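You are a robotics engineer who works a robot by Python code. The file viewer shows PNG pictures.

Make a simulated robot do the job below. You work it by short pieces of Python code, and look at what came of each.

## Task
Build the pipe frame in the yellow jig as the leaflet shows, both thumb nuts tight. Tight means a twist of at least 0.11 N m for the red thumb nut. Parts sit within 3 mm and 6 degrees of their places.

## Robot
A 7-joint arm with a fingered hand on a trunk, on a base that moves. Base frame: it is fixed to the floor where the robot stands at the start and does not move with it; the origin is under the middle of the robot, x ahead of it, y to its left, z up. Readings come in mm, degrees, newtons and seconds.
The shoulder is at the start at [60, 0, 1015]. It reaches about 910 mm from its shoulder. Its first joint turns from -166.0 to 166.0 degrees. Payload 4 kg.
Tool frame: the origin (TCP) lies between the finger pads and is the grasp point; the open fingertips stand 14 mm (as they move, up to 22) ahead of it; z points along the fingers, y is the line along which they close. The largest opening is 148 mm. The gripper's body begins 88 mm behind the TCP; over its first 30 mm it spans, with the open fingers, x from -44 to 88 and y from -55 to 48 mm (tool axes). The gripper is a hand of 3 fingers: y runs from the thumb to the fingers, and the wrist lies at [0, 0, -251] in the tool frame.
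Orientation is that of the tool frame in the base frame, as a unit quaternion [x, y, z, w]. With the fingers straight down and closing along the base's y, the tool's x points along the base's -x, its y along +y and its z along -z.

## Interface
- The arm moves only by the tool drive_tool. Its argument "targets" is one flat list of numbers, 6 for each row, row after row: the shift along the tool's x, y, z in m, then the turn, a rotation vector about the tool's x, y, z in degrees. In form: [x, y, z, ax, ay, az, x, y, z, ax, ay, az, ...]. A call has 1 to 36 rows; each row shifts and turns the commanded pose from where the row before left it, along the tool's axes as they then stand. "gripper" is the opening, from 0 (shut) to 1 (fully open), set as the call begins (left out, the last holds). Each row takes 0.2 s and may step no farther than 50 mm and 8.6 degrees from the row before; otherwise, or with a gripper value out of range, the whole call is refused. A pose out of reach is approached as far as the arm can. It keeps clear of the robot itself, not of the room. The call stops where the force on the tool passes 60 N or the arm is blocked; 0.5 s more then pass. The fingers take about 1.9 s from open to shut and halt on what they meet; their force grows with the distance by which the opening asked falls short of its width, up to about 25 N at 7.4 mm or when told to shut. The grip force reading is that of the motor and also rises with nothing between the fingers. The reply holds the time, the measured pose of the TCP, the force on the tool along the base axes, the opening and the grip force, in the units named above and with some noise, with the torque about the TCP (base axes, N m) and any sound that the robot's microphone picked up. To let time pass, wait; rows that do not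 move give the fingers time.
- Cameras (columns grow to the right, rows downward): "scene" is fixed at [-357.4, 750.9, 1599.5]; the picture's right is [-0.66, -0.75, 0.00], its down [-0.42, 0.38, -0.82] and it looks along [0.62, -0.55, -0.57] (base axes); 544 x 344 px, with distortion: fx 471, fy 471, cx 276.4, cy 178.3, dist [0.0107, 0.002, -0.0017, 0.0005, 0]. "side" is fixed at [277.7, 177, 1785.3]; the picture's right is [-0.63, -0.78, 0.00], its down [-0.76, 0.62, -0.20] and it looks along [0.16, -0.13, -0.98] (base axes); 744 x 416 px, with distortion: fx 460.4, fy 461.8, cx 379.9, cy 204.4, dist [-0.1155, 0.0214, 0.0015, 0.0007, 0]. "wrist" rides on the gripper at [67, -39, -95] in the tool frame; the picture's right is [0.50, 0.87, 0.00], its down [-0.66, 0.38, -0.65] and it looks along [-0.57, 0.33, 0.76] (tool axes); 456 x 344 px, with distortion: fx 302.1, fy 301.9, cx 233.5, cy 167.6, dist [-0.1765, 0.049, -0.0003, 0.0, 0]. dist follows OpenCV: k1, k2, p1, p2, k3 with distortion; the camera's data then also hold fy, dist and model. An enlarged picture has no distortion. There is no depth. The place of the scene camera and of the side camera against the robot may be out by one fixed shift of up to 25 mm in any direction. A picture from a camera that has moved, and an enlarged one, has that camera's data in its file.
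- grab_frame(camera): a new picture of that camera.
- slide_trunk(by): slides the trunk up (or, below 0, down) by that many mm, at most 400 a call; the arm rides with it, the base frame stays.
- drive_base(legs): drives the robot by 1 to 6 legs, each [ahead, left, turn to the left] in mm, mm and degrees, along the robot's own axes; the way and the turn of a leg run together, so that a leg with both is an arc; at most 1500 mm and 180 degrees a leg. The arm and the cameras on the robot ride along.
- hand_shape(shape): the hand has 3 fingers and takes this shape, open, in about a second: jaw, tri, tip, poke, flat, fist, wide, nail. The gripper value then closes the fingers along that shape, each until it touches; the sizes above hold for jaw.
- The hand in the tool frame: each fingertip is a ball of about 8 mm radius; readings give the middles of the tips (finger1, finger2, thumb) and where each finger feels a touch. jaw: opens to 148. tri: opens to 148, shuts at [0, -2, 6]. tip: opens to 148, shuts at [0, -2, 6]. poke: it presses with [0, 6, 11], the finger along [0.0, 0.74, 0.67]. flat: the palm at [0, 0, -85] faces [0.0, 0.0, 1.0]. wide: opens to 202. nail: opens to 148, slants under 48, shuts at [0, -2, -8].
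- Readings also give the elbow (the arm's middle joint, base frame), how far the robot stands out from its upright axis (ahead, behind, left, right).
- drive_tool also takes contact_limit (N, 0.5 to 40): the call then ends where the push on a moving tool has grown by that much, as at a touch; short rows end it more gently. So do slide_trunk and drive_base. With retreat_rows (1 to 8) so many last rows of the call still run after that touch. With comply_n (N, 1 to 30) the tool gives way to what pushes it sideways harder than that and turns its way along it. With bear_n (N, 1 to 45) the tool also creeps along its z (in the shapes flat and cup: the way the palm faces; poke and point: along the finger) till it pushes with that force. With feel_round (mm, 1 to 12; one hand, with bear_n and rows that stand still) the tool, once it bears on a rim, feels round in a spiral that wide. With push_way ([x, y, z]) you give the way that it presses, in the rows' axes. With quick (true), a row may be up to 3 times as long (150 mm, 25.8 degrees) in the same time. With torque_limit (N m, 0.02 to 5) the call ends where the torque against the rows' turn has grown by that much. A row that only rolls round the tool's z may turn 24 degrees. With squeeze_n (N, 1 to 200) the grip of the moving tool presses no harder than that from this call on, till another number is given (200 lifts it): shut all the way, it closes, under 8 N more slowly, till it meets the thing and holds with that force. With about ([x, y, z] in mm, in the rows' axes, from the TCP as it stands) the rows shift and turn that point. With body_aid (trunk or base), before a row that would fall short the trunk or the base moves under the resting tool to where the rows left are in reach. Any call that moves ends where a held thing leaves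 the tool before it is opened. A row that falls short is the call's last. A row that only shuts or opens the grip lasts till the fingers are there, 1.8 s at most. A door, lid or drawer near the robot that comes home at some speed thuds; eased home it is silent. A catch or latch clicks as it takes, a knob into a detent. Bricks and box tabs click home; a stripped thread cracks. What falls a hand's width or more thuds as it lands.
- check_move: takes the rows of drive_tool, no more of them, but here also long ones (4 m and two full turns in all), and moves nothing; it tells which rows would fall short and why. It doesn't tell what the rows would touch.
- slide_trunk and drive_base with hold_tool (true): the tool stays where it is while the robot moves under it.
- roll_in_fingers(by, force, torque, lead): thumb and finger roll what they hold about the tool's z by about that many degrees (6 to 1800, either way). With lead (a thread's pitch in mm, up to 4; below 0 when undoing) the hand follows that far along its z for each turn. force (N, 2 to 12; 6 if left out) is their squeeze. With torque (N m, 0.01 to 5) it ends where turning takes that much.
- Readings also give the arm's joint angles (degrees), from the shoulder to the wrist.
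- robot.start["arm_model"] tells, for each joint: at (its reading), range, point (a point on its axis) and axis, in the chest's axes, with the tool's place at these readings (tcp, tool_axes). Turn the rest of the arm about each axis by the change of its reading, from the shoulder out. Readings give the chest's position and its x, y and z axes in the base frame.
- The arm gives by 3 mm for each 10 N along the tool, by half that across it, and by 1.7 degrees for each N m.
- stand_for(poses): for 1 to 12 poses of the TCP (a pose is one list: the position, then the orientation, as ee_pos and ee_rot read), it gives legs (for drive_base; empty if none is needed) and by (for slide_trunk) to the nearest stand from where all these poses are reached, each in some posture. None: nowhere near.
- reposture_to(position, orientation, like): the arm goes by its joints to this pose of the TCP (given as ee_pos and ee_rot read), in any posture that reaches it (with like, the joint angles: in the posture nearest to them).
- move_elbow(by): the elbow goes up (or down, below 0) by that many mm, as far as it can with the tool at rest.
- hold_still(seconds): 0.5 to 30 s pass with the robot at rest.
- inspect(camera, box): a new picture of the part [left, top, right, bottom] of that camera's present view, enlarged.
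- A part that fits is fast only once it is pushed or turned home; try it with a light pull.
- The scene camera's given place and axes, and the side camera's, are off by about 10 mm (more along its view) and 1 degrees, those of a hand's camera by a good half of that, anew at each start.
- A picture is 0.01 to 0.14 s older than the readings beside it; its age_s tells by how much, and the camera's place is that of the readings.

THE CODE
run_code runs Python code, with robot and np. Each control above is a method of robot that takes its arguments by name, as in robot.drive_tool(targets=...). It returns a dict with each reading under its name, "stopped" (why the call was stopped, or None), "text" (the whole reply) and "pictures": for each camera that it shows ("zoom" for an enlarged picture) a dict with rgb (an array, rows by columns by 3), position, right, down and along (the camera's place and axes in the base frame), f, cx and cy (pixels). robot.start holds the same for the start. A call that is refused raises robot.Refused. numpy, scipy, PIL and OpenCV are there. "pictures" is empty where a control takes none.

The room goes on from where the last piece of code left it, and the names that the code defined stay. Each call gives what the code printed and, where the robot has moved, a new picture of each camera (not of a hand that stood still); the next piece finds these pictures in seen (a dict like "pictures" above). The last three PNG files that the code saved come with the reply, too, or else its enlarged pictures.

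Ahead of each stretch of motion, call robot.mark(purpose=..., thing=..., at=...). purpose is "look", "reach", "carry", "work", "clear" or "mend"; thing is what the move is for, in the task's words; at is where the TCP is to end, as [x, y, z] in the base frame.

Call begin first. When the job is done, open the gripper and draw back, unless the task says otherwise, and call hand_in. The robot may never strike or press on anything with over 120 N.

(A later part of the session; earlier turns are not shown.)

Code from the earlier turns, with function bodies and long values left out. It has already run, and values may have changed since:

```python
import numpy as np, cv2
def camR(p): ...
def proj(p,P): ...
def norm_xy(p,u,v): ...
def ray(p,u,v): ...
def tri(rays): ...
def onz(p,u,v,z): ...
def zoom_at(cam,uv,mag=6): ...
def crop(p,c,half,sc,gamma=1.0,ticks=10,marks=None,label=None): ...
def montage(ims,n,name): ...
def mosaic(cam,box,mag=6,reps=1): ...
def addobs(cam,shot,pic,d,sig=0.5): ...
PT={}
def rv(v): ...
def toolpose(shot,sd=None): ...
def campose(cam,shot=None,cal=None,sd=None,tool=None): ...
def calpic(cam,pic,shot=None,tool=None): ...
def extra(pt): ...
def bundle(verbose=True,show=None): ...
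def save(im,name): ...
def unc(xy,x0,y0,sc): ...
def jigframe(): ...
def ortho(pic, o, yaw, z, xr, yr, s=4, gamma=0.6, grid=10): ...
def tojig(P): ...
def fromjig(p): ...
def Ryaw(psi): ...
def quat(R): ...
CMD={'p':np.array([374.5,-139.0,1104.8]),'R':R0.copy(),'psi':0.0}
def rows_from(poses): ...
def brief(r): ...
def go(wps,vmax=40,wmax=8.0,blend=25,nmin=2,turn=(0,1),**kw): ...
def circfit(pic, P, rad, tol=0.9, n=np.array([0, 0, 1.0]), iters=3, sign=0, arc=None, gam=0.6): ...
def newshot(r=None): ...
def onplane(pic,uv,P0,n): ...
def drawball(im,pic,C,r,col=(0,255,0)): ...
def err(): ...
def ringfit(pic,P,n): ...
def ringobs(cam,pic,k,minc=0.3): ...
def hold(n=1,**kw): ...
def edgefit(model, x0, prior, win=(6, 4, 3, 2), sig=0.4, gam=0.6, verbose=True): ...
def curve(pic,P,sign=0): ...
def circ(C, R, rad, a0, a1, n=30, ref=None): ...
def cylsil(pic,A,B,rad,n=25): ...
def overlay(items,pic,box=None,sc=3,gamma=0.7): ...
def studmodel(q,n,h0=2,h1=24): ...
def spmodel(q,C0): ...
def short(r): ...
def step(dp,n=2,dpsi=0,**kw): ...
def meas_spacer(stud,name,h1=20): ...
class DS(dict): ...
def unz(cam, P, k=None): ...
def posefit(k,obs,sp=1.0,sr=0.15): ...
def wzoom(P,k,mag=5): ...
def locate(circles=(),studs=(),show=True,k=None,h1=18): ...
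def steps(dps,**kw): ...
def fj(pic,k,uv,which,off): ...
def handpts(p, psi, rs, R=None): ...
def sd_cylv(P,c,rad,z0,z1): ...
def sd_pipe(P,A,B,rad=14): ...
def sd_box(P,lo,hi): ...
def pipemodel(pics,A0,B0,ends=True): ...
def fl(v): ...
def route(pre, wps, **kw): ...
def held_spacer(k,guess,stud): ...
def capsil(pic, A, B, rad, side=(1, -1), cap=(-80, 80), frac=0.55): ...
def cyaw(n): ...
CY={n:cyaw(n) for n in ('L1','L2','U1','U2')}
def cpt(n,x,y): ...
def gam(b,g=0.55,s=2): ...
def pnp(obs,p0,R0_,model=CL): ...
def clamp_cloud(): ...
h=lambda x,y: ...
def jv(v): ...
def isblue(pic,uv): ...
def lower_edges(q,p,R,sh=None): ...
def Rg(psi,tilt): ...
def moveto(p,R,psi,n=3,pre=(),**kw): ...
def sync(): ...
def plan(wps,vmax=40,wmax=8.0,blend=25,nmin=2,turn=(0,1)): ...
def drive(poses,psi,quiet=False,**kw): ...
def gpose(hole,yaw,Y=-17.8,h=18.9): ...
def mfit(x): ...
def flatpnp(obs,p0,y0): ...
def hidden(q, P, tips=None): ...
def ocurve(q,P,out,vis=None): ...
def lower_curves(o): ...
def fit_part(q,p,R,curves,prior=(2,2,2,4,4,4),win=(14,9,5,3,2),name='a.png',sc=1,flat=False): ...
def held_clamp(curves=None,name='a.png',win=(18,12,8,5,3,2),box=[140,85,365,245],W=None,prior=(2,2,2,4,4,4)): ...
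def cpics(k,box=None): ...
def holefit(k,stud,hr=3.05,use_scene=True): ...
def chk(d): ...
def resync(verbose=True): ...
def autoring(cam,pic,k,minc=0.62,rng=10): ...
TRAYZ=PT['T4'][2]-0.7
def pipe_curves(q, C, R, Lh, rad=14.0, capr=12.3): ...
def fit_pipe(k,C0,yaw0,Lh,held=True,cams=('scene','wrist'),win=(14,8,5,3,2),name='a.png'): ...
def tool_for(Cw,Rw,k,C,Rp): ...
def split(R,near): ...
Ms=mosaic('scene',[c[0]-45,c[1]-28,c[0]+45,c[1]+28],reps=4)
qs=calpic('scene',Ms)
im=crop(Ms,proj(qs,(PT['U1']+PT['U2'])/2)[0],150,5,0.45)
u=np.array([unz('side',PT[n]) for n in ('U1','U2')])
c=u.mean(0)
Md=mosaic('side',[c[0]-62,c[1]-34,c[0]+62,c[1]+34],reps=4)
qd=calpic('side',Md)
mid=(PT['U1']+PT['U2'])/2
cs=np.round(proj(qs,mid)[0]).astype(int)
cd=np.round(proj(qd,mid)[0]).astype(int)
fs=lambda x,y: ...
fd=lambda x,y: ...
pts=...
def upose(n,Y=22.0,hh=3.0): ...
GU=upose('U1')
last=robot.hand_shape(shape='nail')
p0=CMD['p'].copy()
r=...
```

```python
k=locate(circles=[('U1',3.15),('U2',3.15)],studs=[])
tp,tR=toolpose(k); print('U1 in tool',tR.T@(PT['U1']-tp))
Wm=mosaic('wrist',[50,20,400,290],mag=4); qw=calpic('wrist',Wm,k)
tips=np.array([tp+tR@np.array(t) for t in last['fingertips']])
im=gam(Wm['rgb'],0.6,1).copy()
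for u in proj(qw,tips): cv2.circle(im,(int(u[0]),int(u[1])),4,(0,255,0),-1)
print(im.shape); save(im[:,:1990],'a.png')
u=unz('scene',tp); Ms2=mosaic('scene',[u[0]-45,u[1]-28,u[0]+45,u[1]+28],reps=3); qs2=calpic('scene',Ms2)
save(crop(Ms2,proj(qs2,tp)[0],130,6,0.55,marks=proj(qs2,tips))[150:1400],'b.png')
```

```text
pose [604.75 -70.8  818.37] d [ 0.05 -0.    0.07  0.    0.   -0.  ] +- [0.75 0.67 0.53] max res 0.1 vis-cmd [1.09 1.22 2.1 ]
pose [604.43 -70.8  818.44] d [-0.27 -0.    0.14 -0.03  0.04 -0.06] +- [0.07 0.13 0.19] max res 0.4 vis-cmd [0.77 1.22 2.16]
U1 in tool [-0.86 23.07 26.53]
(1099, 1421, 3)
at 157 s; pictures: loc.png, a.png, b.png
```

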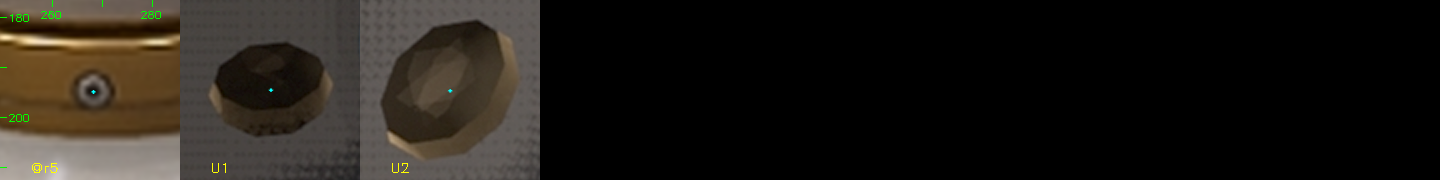

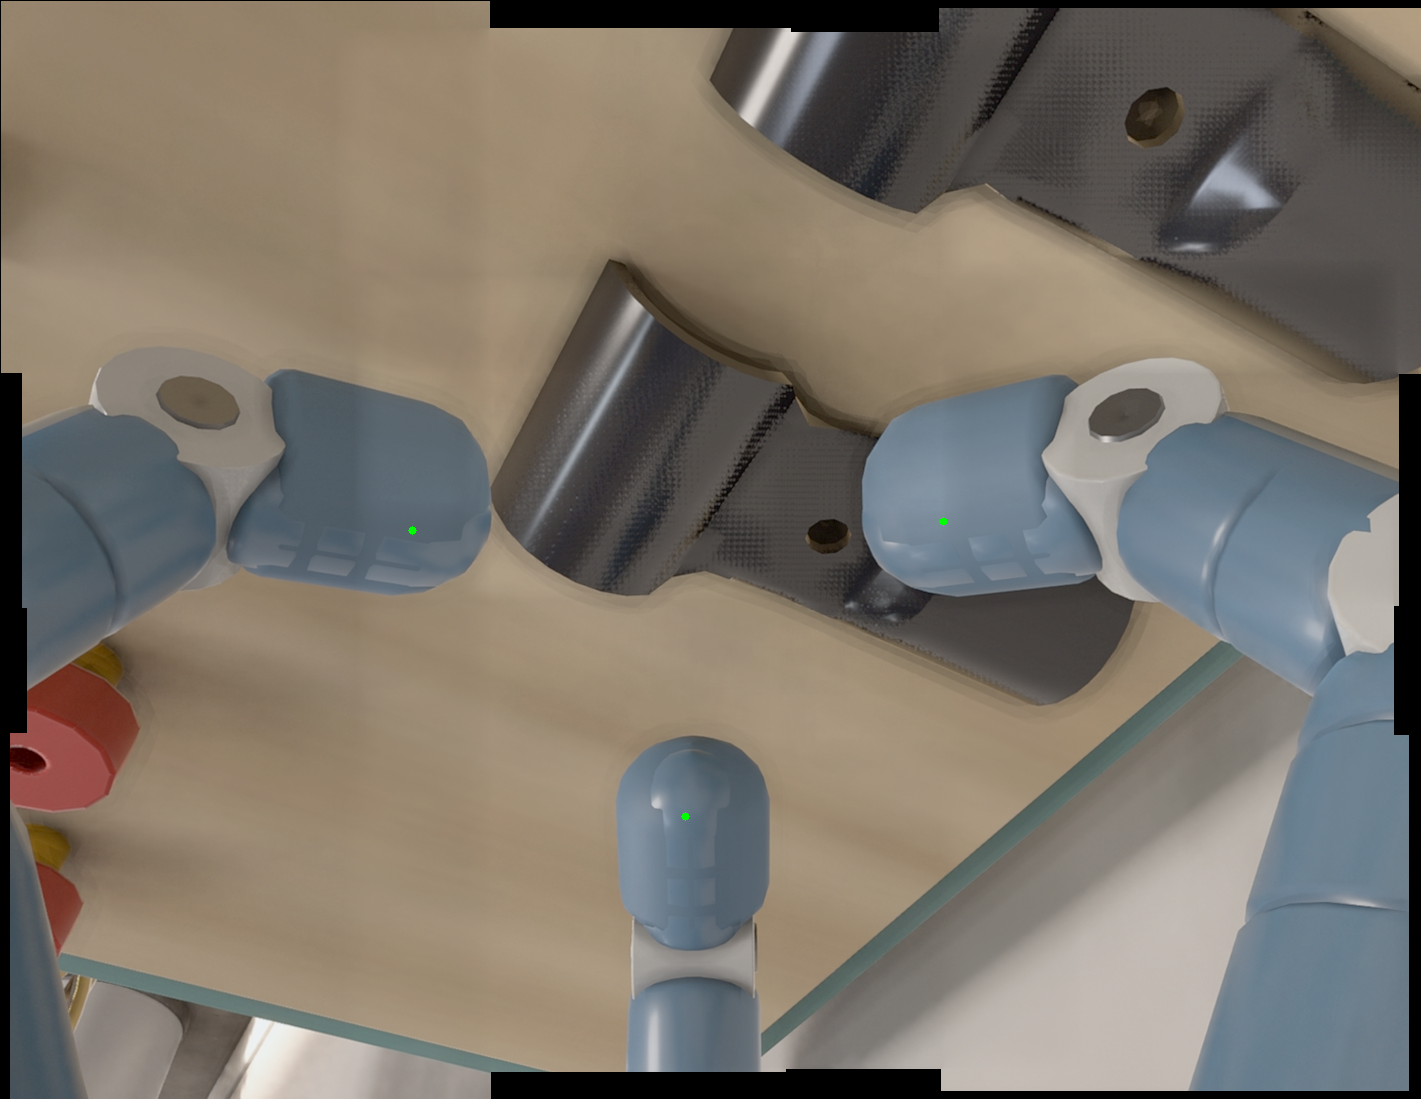

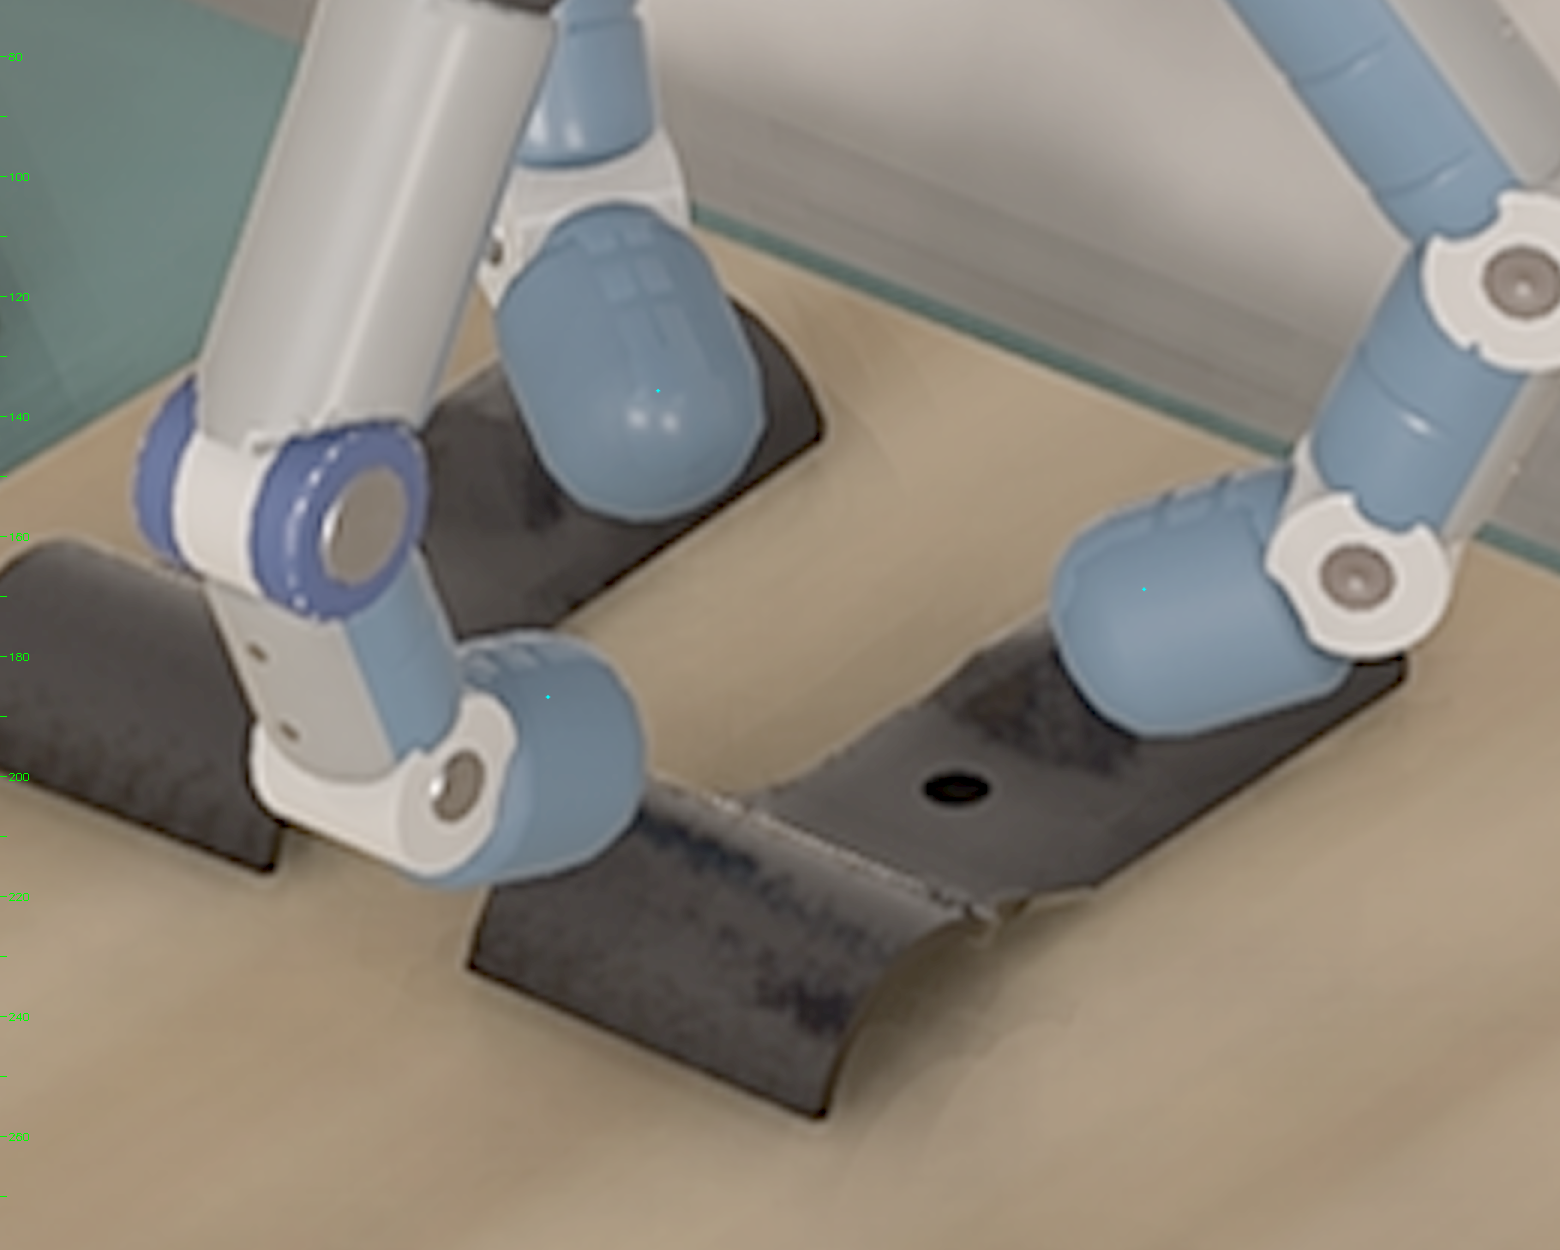

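```python
d=tR@np.array([-0.86,3.4,0])-0.4*(tp-CMD['p'])*[-1,-1,0]
print(d)
r=steps([d*0.5+[0,0,-5],d*0.5+[0,0,-8],[0,0,-5],[0,0,-2.5],[0,0,-1]],contact_limit=3)
k=locate(circles=[('U1',3.15),('U2',3.15)],studs=[])
tp,tR=toolpose(k); print('U1 in tool',tR.T@(PT['U1']-tp),'h',tp[2]-TRAYZ)
def look2(k,P=None,half=110,box=[50,20,400,290],g=0.6):
    tp,tR=toolpose(k); P=tp if P is None else P
    Wm=mosaic('wrist',box,mag=4); qw=calpic('wrist',Wm,k)
    tips=np.array([tp+tR@np.array(t) for t in last['fingertips']]); tch=[tp+tR@np.array(t) for t in (last.get('touch') or []) if t is not None]
    im=gam(Wm['rgb'],g,1).copy()
    for u in proj(qw,tips): cv2.circle(im,(int(u[0]),int(u[1])),4,(0,255,0),-1)
    if tch:
        for u in proj(qw,np.array(tch)): cv2.circle(im,(int(u[0]),int(u[1])),4,(255,0,0),-1)
    save(im[:,:1990],'a.png')
    u=unz('scene',P); Ms2=mosaic('scene',[u[0]-45,u[1]-28,u[0]+45,u[1]+28],reps=3); qs2=calpic('scene',Ms2)
    save(crop(Ms2,proj(qs2,P)[0],half,6,g-0.05,marks=proj(qs2,tips))[half*1:half*11],'b.png'); return qw,qs2
qw,qs2=look2(k)
```

```text
[ 0.05 -3.01  0.  ]
stopped None | pos [603.7, -74.8, 794.9] cmd [603.71 -75.03 794.78] | F [0.0, -0.8, -0.5] | w 48.3 g 0.1 | tips [[27.4, 16.2, -7.4], [-28.2, 15.6, -7.8], [0.2, -31.2, -8.5]] touch None
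pose [603.72 -75.21 795.45] d [ 0.02 -0.41  0.55  0.03  0.01  0.  ] +- [0.75 0.68 0.56] max res 0.5 vis-cmd [ 0.   -0.18  0.67]
pose [603.66 -75.24 795.59] d [-0.04 -0.44  0.69 -0.01 -0.01 -0.01] +- [0.05 0.11 0.15] max res 0.7 vis-cmd [-0.06 -0.21  0.81]
U1 in tool [ 0.59 18.83  3.72] h 9.3146935089635
at 159 s; pictures: scene, wrist, side, loc.png, a.png, b.png
```

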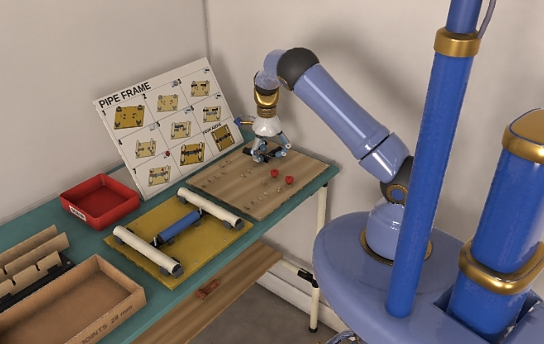

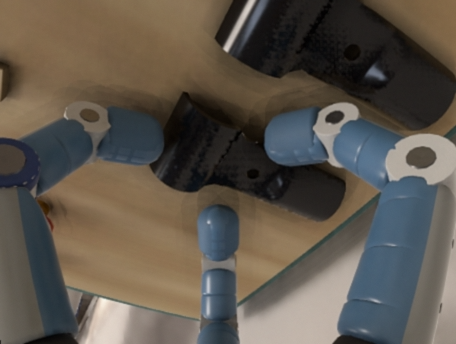

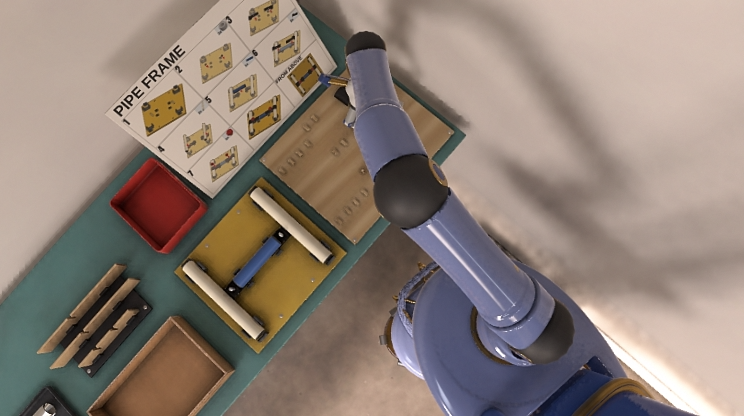

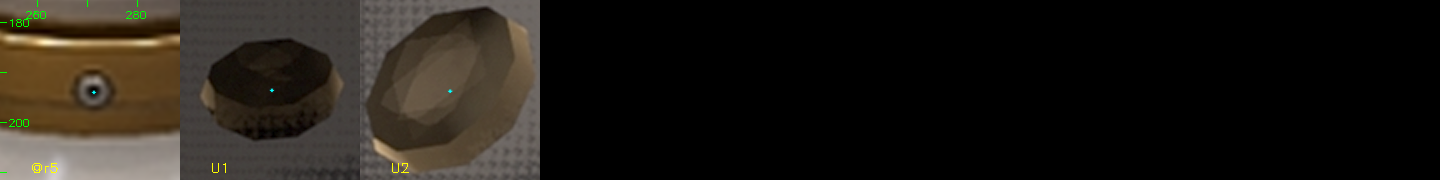

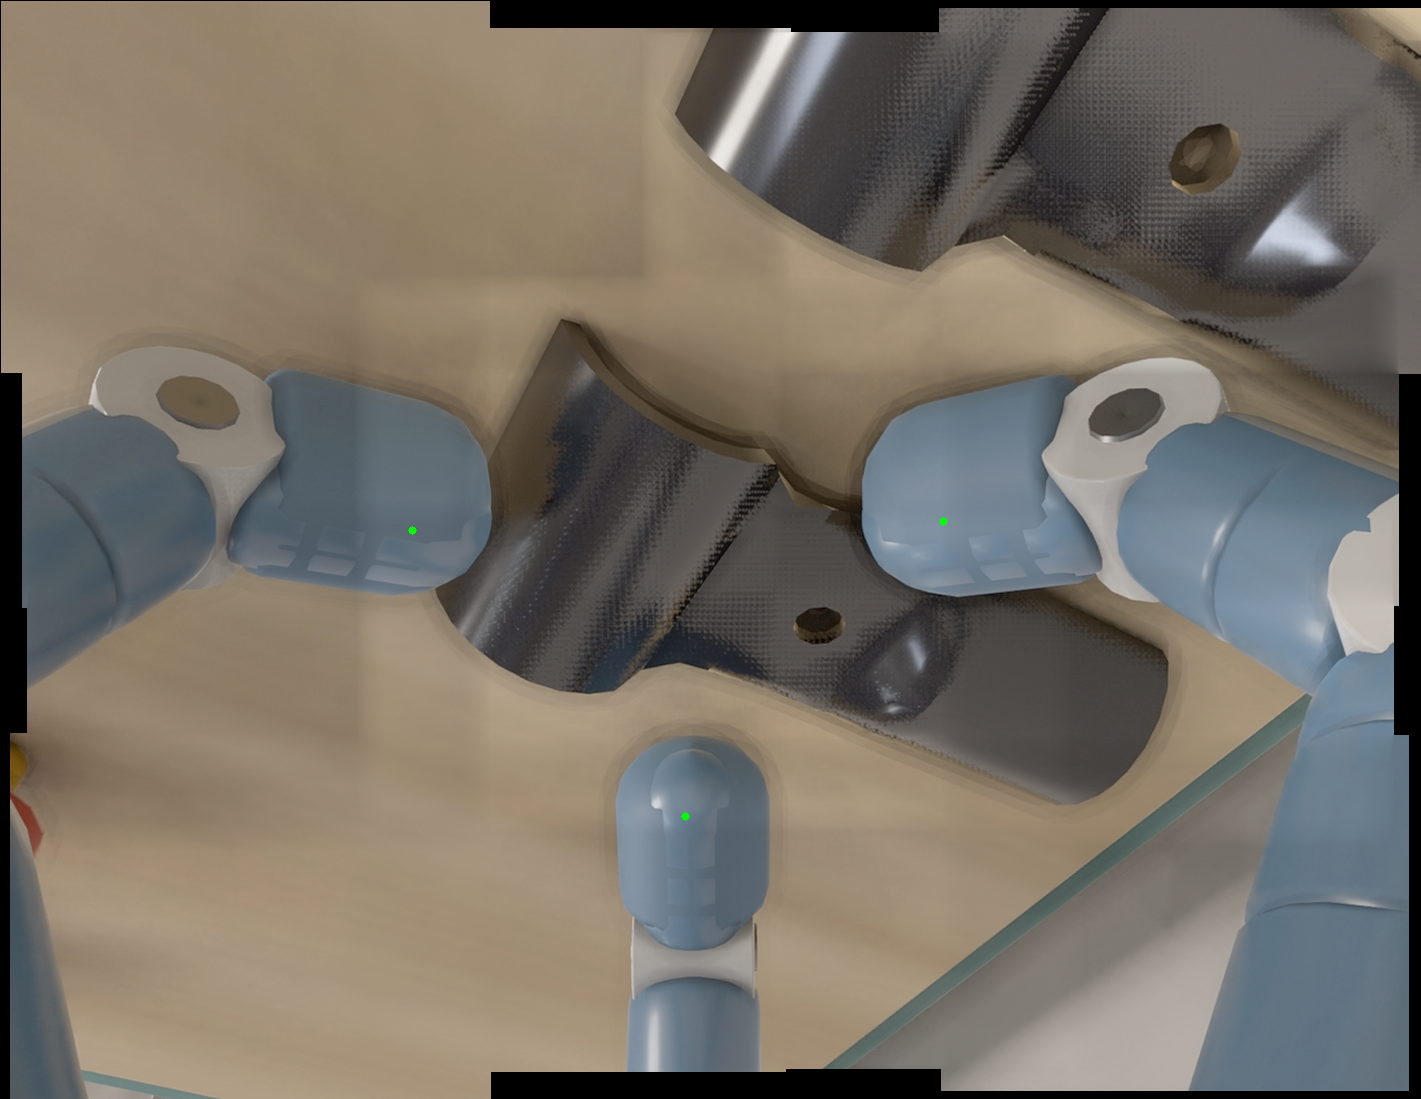

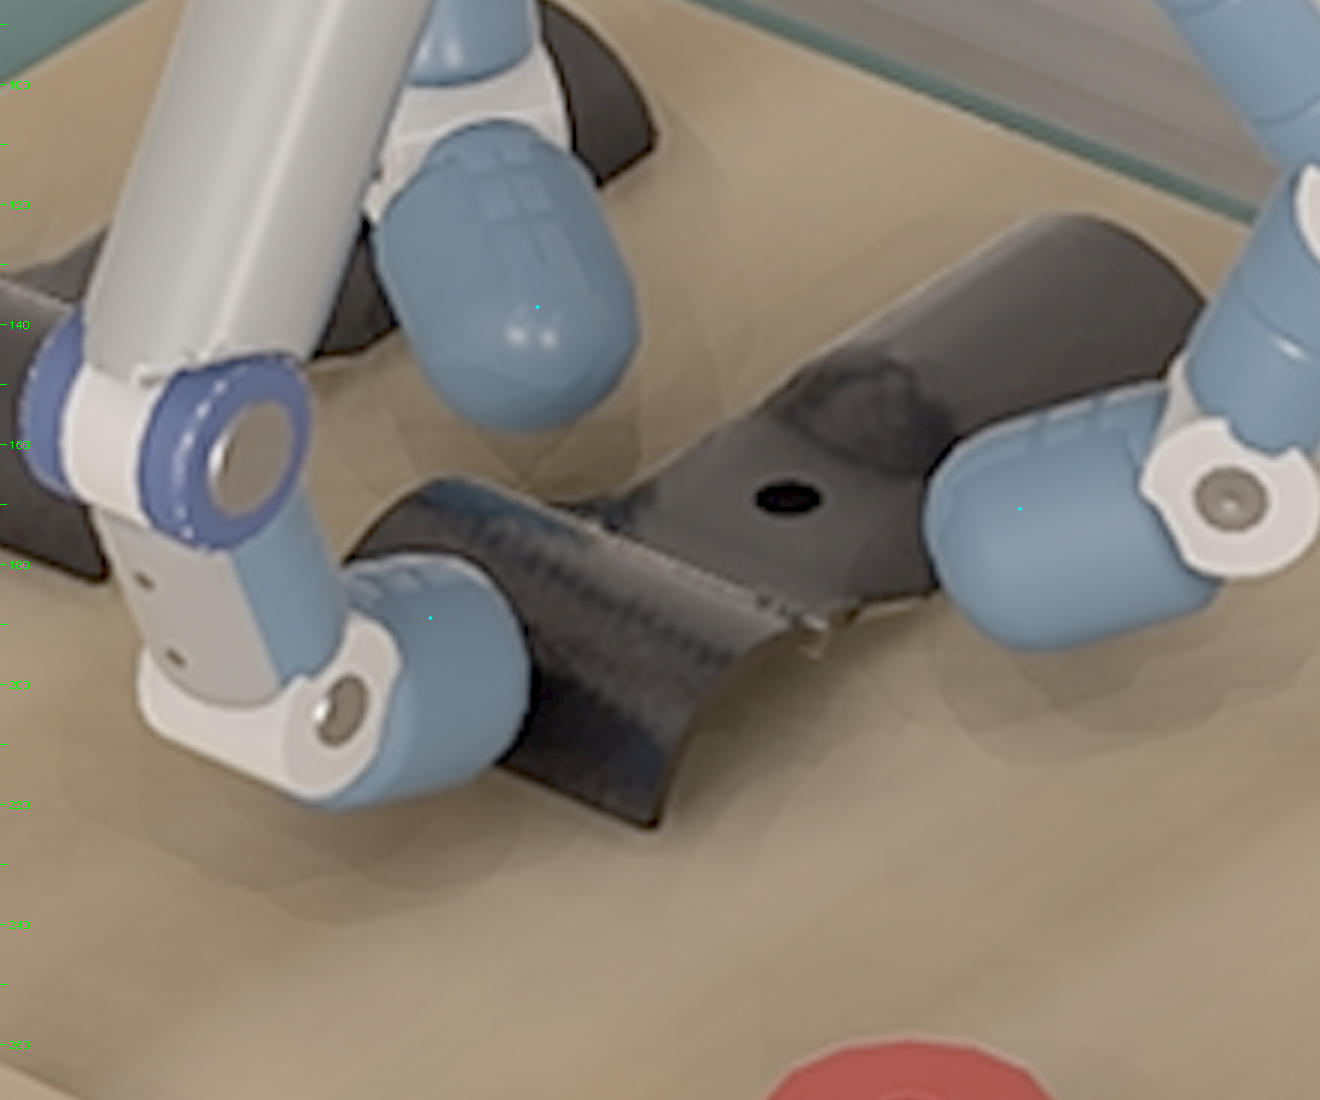

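```python
d=tR@np.array([0.5,-1.1,0])
r=steps([d+[0,0,-1.5],[0,0,-1.5],[0,0,-1.2],[0,0,-1],[0,0,-1],[0,0,-1],[0,0,-1]],contact_limit=3)
resync()
k=locate(circles=[('U1',3.15),('U2',3.15)],studs=[])
tp,tR=toolpose(k); print('U1 in tool',tR.T@(PT['U1']-tp),'h',tp[2]-TRAYZ)
qw,qs2=look2(k)
```

```text
stopped stopped in row 7: the force on the tool changed by as much as was asked; the commanded pose now lies on the row's line, as far along as the tool got | pos [604.9, -74.6, 787.9] cmd [604.9 -74.6 787.9] | F [-0.2, -0.1, 0.0] | w 48.6 g 0.0 | tips [[27.8, 16.2, -8.2], [-28.2, 15.6, -7.8], [0.2, -31.2, -8.5]] touch [None, [-24.6, 12.8, -0.3], [0.0, -27.2, 0.0]]
   > stopped in row 7: the force on the tool changed by as much as was asked; the commanded pose now lies on the row's line, as far along as the tool got
resync [-0.71  0.94  1.15] [0.1  0.03 0.09] rms 0.4
pose [604.41 -75.19 787.9 ] d [-0.49 -0.59 -0.    0.03 -0.03  0.01] +- [0.77 0.69 0.56] max res 0.6 vis-cmd [ 0.22 -1.53 -1.16]
pose [604.1  -75.11 788.32] d [-0.8  -0.51  0.42 -0.05 -0.05  0.04] +- [0.05 0.11 0.14] max res 0.8 vis-cmd [-0.09 -1.44 -0.73]
U1 in tool [ 0.12 18.9  -3.53] h 2.0456987632411483
at 161 s; pictures: scene, wrist, side, loc.png, a.png, b.png
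```

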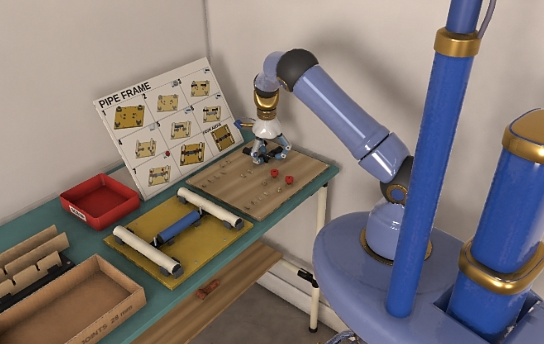

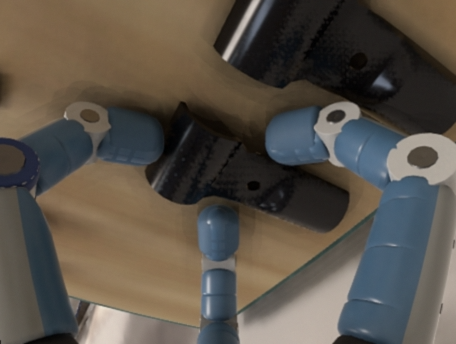

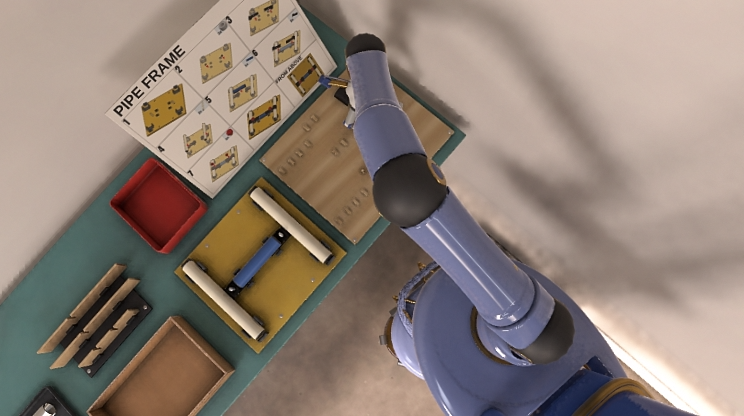

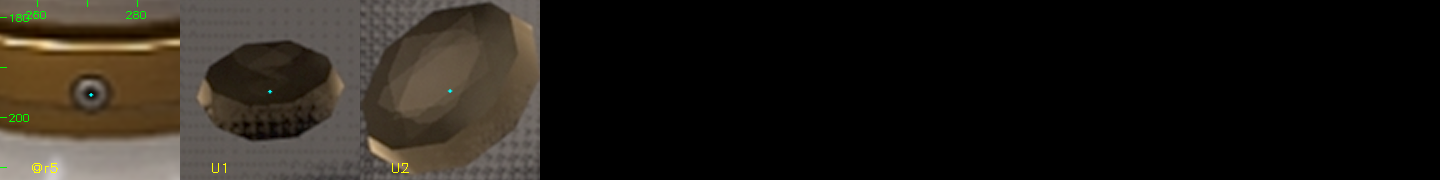

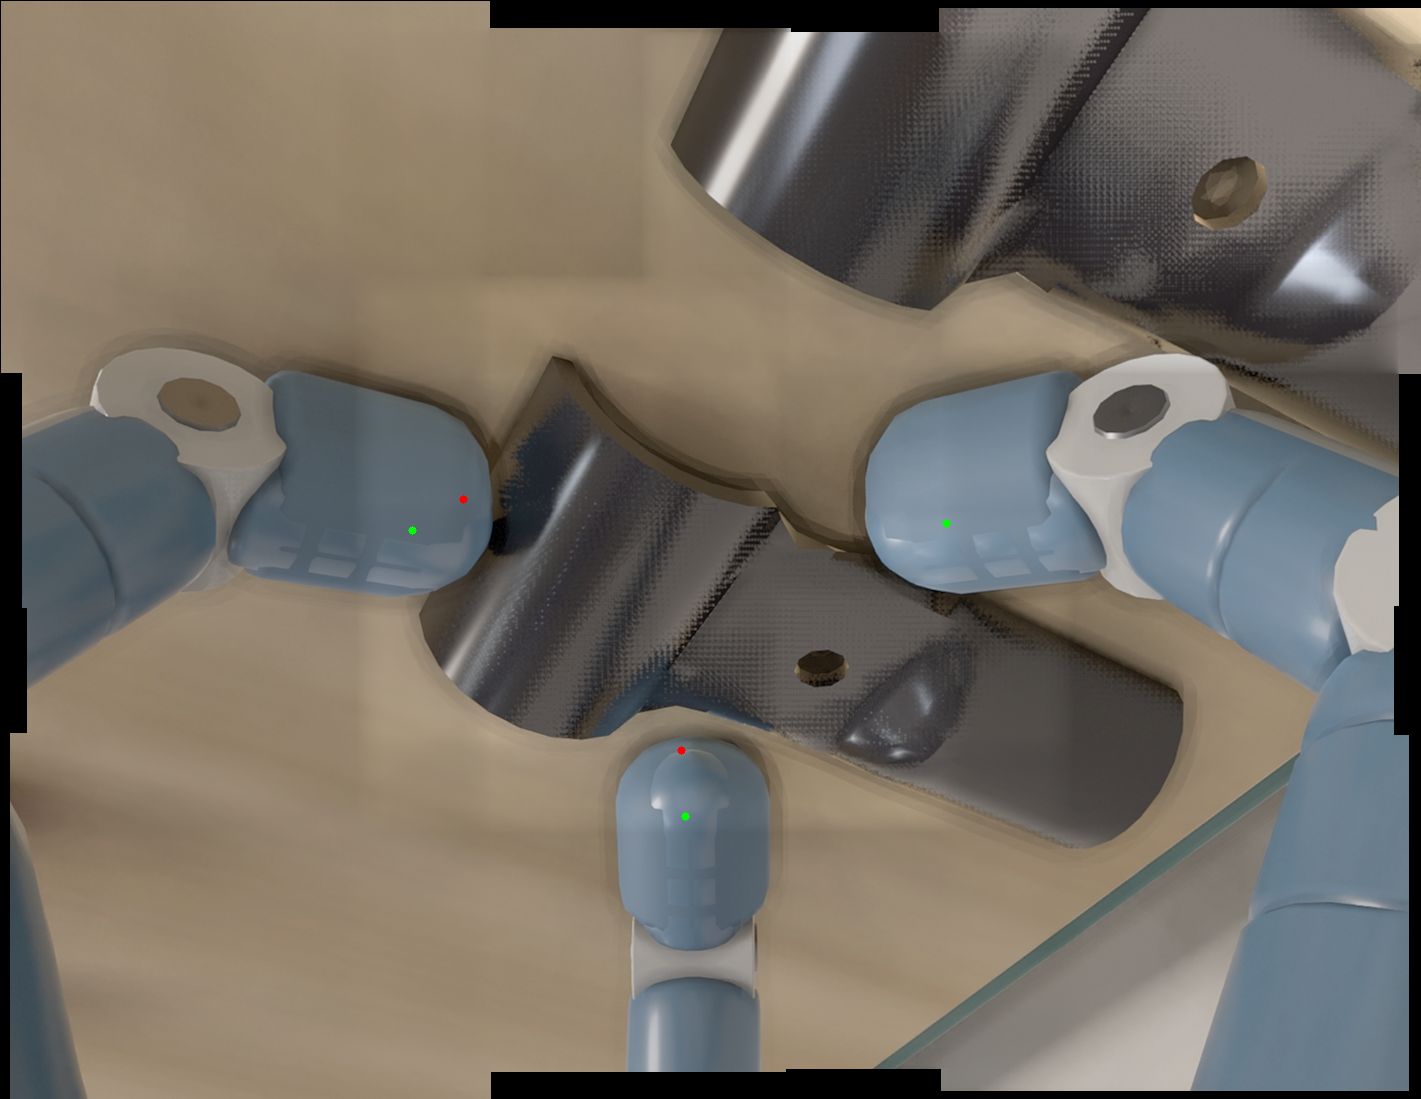

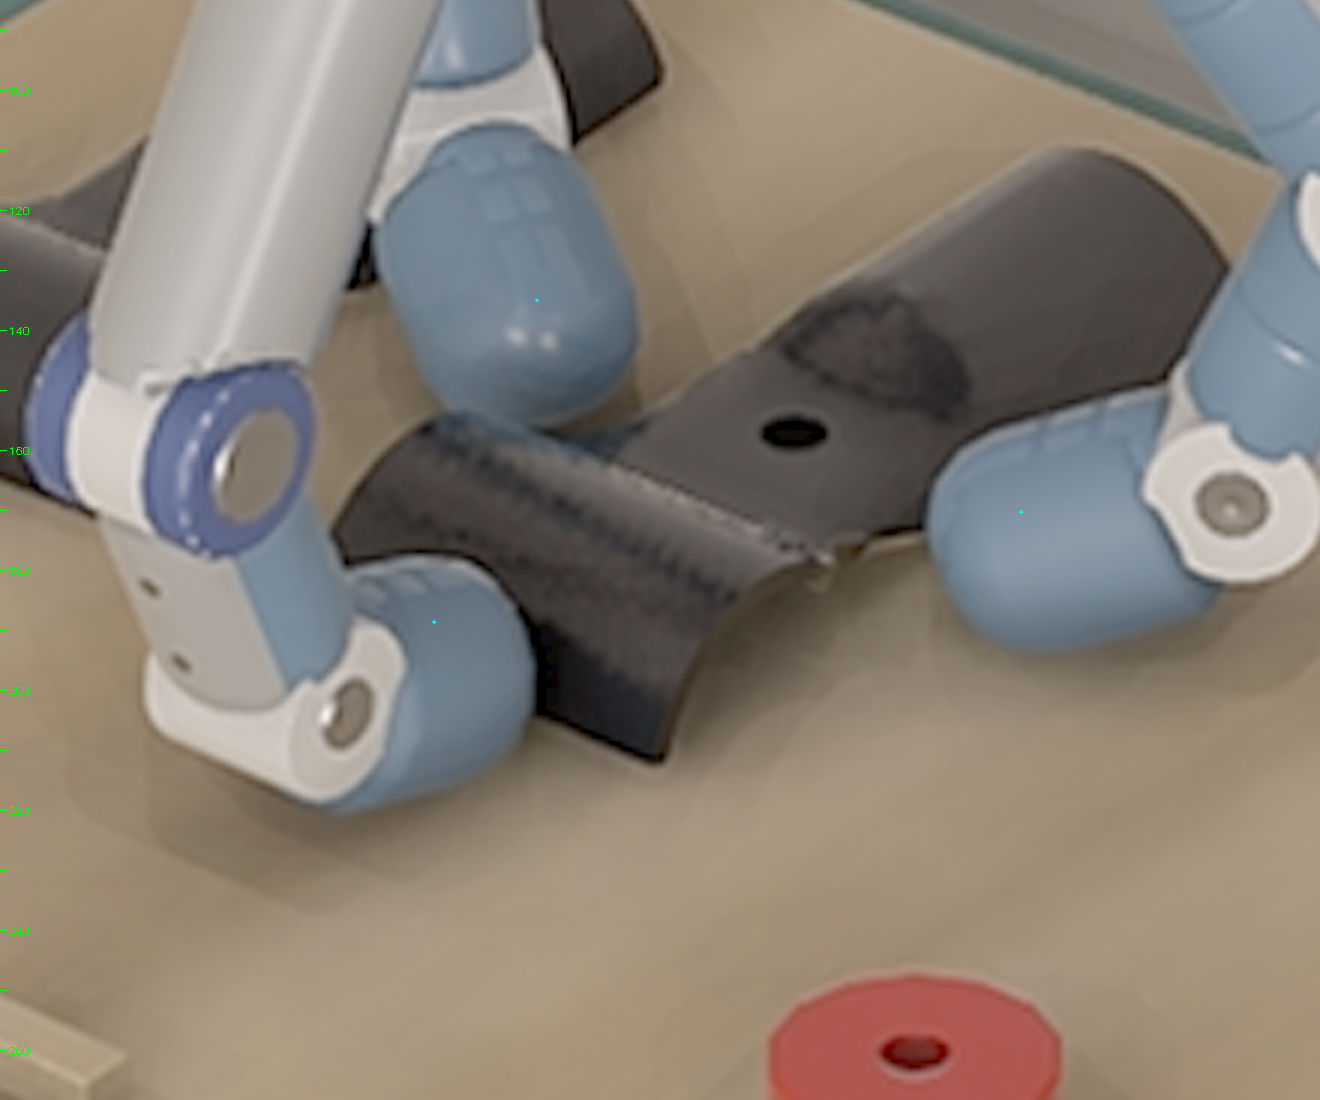

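```python
r=hold(3,quiet=True,bear_n=3); short(r)
r=hold(1,quiet=True,gripper=0,squeeze_n=5,bear_n=3); short(r)
resync()
k=locate(circles=[('U2',3.15)],studs=[],show=False)
tp,tR=toolpose(k); print('U1 in tool',tR.T@(PT['U1']-tp),'h',tp[2]-TRAYZ)
qw,qs2=look2(k)
```

```text
stopped None | pos [604.9, -74.3, 787.8] cmd [604.19 -73.66 789.05] | F [-0.2, -0.19, 2.67] | w 48.6 g 0.1 | tips [[27.8, 16.2, -8.2], [-28.2, 15.6, -7.8], [0.2, -31.2, -8.5]] touch [None, [-24.8, 12.6, -0.2], [0.8, -27.7, -0.3]]
stopped None | pos [604.9, -74.2, 787.5] cmd [604.19 -73.66 789.05] | F [-0.3, 1.5, 4.3] | w 37.6 g 0.4 | tips [[22.3, 12.9, -7.9], [-23.4, 12.6, -8.0], [-0.1, -27.5, -7.8]] touch [[19.2, 8.2, -5.5], [-19.8, 8.3, -4.2], [-1.0, -24.2, -1.2]]
resync [ 0.07 -1.54 -1.53] [ 0.01 -0.03  0.01] rms 0.33
pose [604.37 -74.73 787.38] d [-0.53 -0.53 -0.12  0.03 -0.03  0.01] +- [0.77 0.69 0.56] max res 0.5 vis-cmd [ 0.11  0.47 -0.14]
pose [604.1  -74.84 787.57] d [-0.8  -0.64  0.07 -0.04 -0.02 -0.04] +- [0.06 0.34 0.4 ] max res 0.8 vis-cmd [-0.16  0.36  0.05]
U1 in tool [ 0.1  19.15 -4.33] h 1.2941366791598057
at 162 s; pictures: scene, wrist, side, a.png, b.png
```

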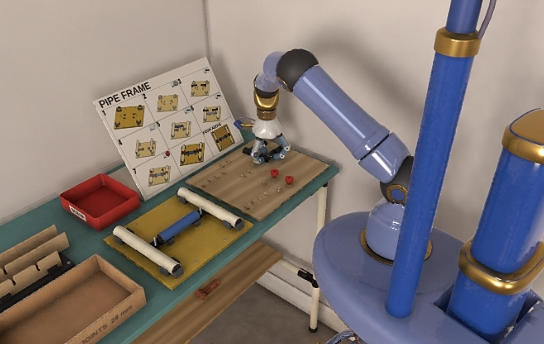

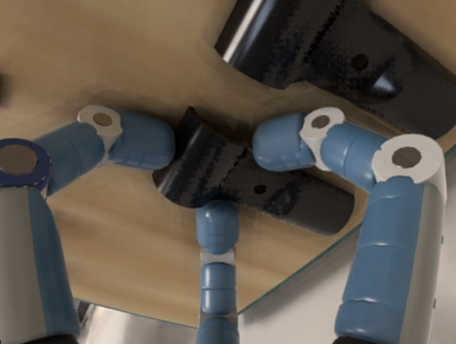

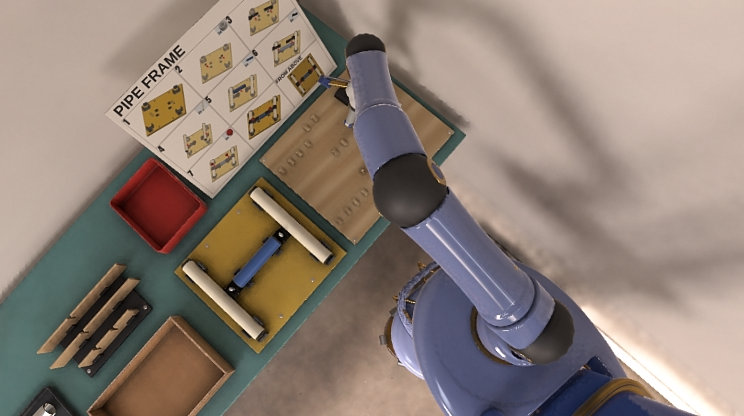

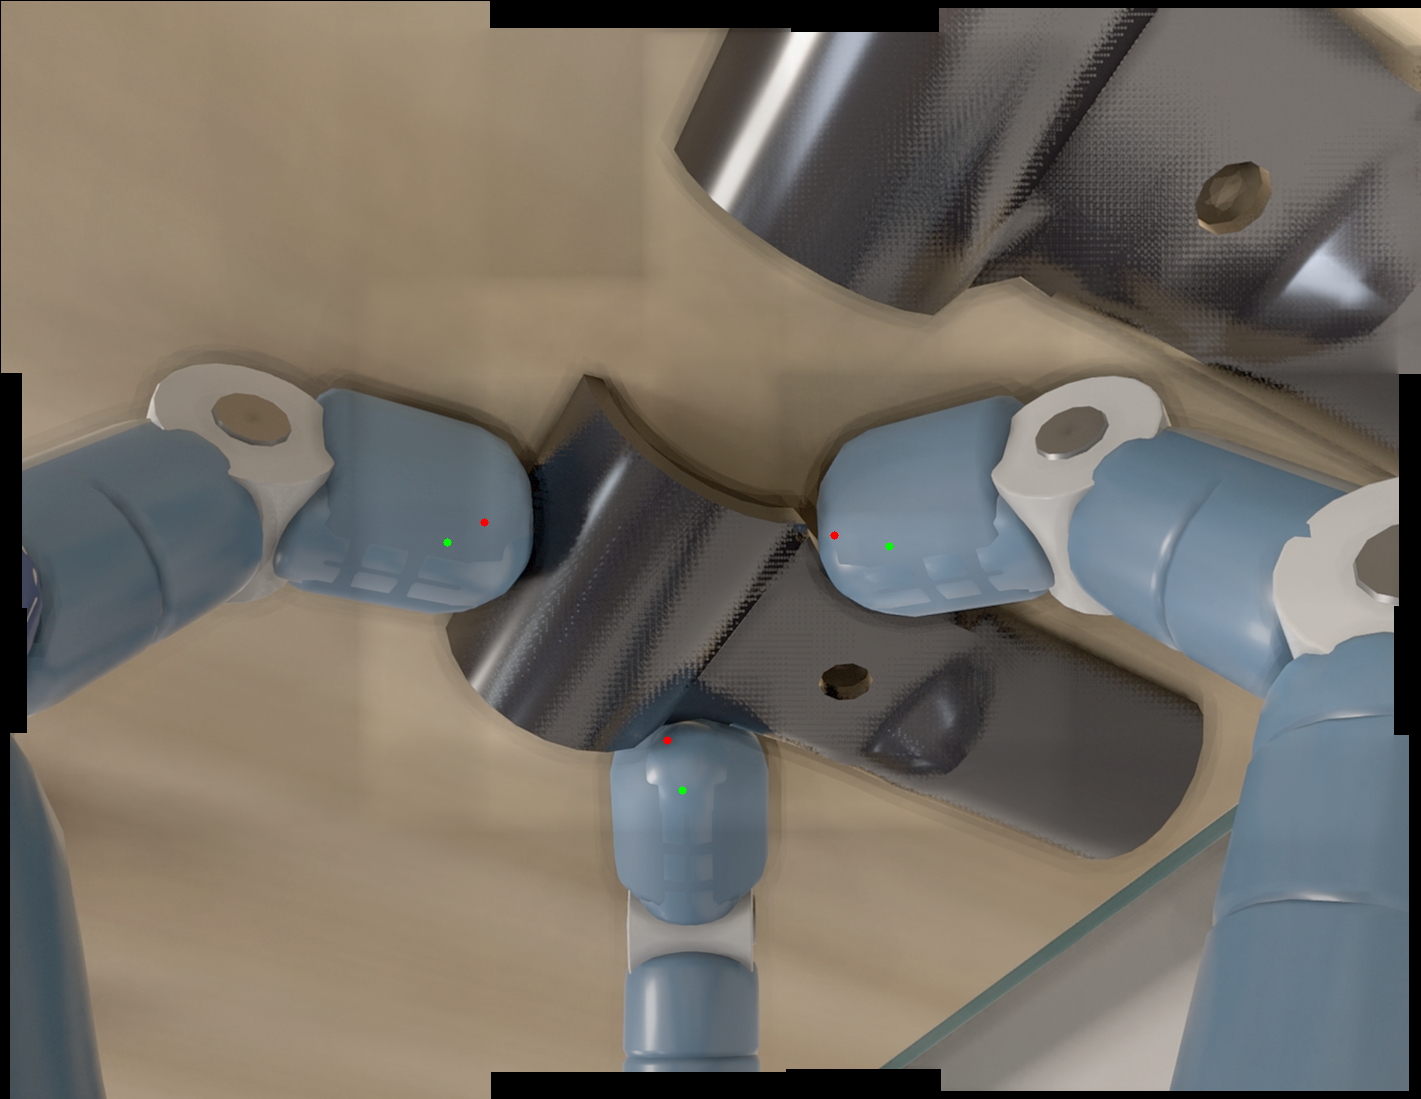

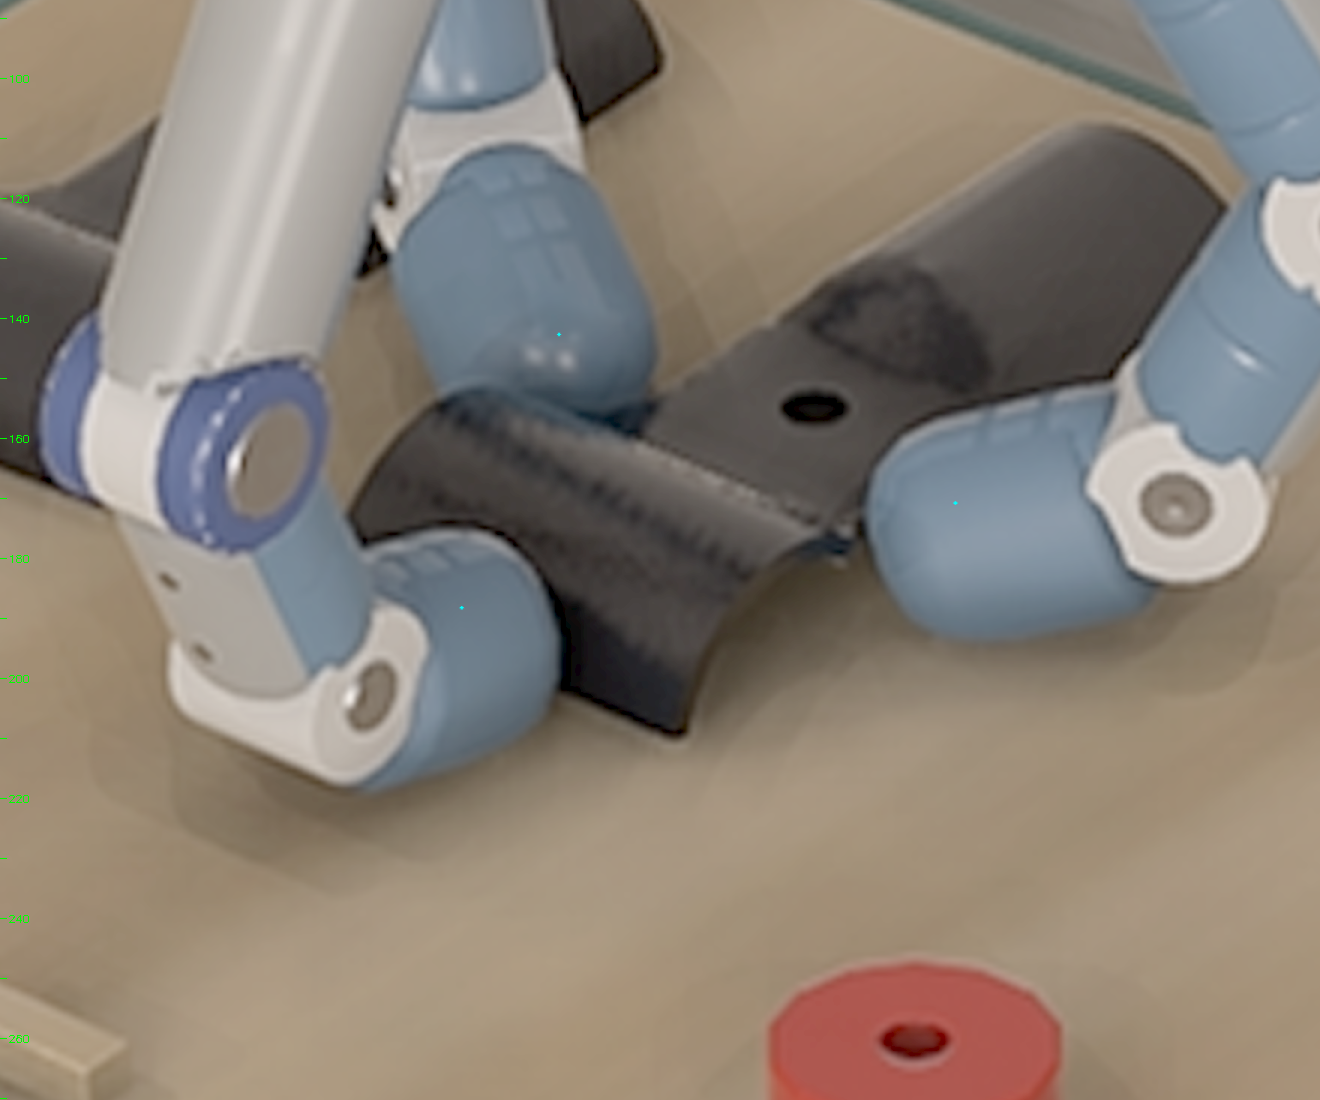

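```python
r=hold(3,quiet=True,bear_n=3); short(r)
resync()
k=locate(circles=[('U2',3.15)],studs=[],show=False)
tp,tR=toolpose(k); print('h',tp[2]-TRAYZ)
qw,qs2=look2(k)
```

```text
stopped None | pos [604.7, -75.1, 788.2] cmd [604.26 -75.2  787.52] | F [-0.31, -0.01, 1.41] | w 35.3 g 5.0 | tips [[20.4, 13.2, -9.7], [-21.1, 12.0, -9.3], [-0.1, -26.9, -9.2]] touch [[16.8, 10.4, -4.0], [-17.0, 7.9, -5.2], [-1.1, -22.0, -2.3]]
resync [ 0.15  0.46 -1.3 ] [ 0.03  0.01 -0.02] rms 0.24
pose [604.23 -75.01 787.34] d [-0.47  0.09 -0.86 -0.01 -0.03  0.  ] +- [0.77 0.68 0.58] max res 0.9 vis-cmd [-0.19 -0.27  1.12]
pose [604.07 -74.83 787.4 ] d [-0.63  0.27 -0.8   0.01 -0.03  0.02] +- [0.05 0.34 0.4 ] max res 0.8 vis-cmd [-0.34 -0.09  1.18]
h 1.1259239815292403
at 163 s; pictures: scene, wrist, side, a.png, b.png
```

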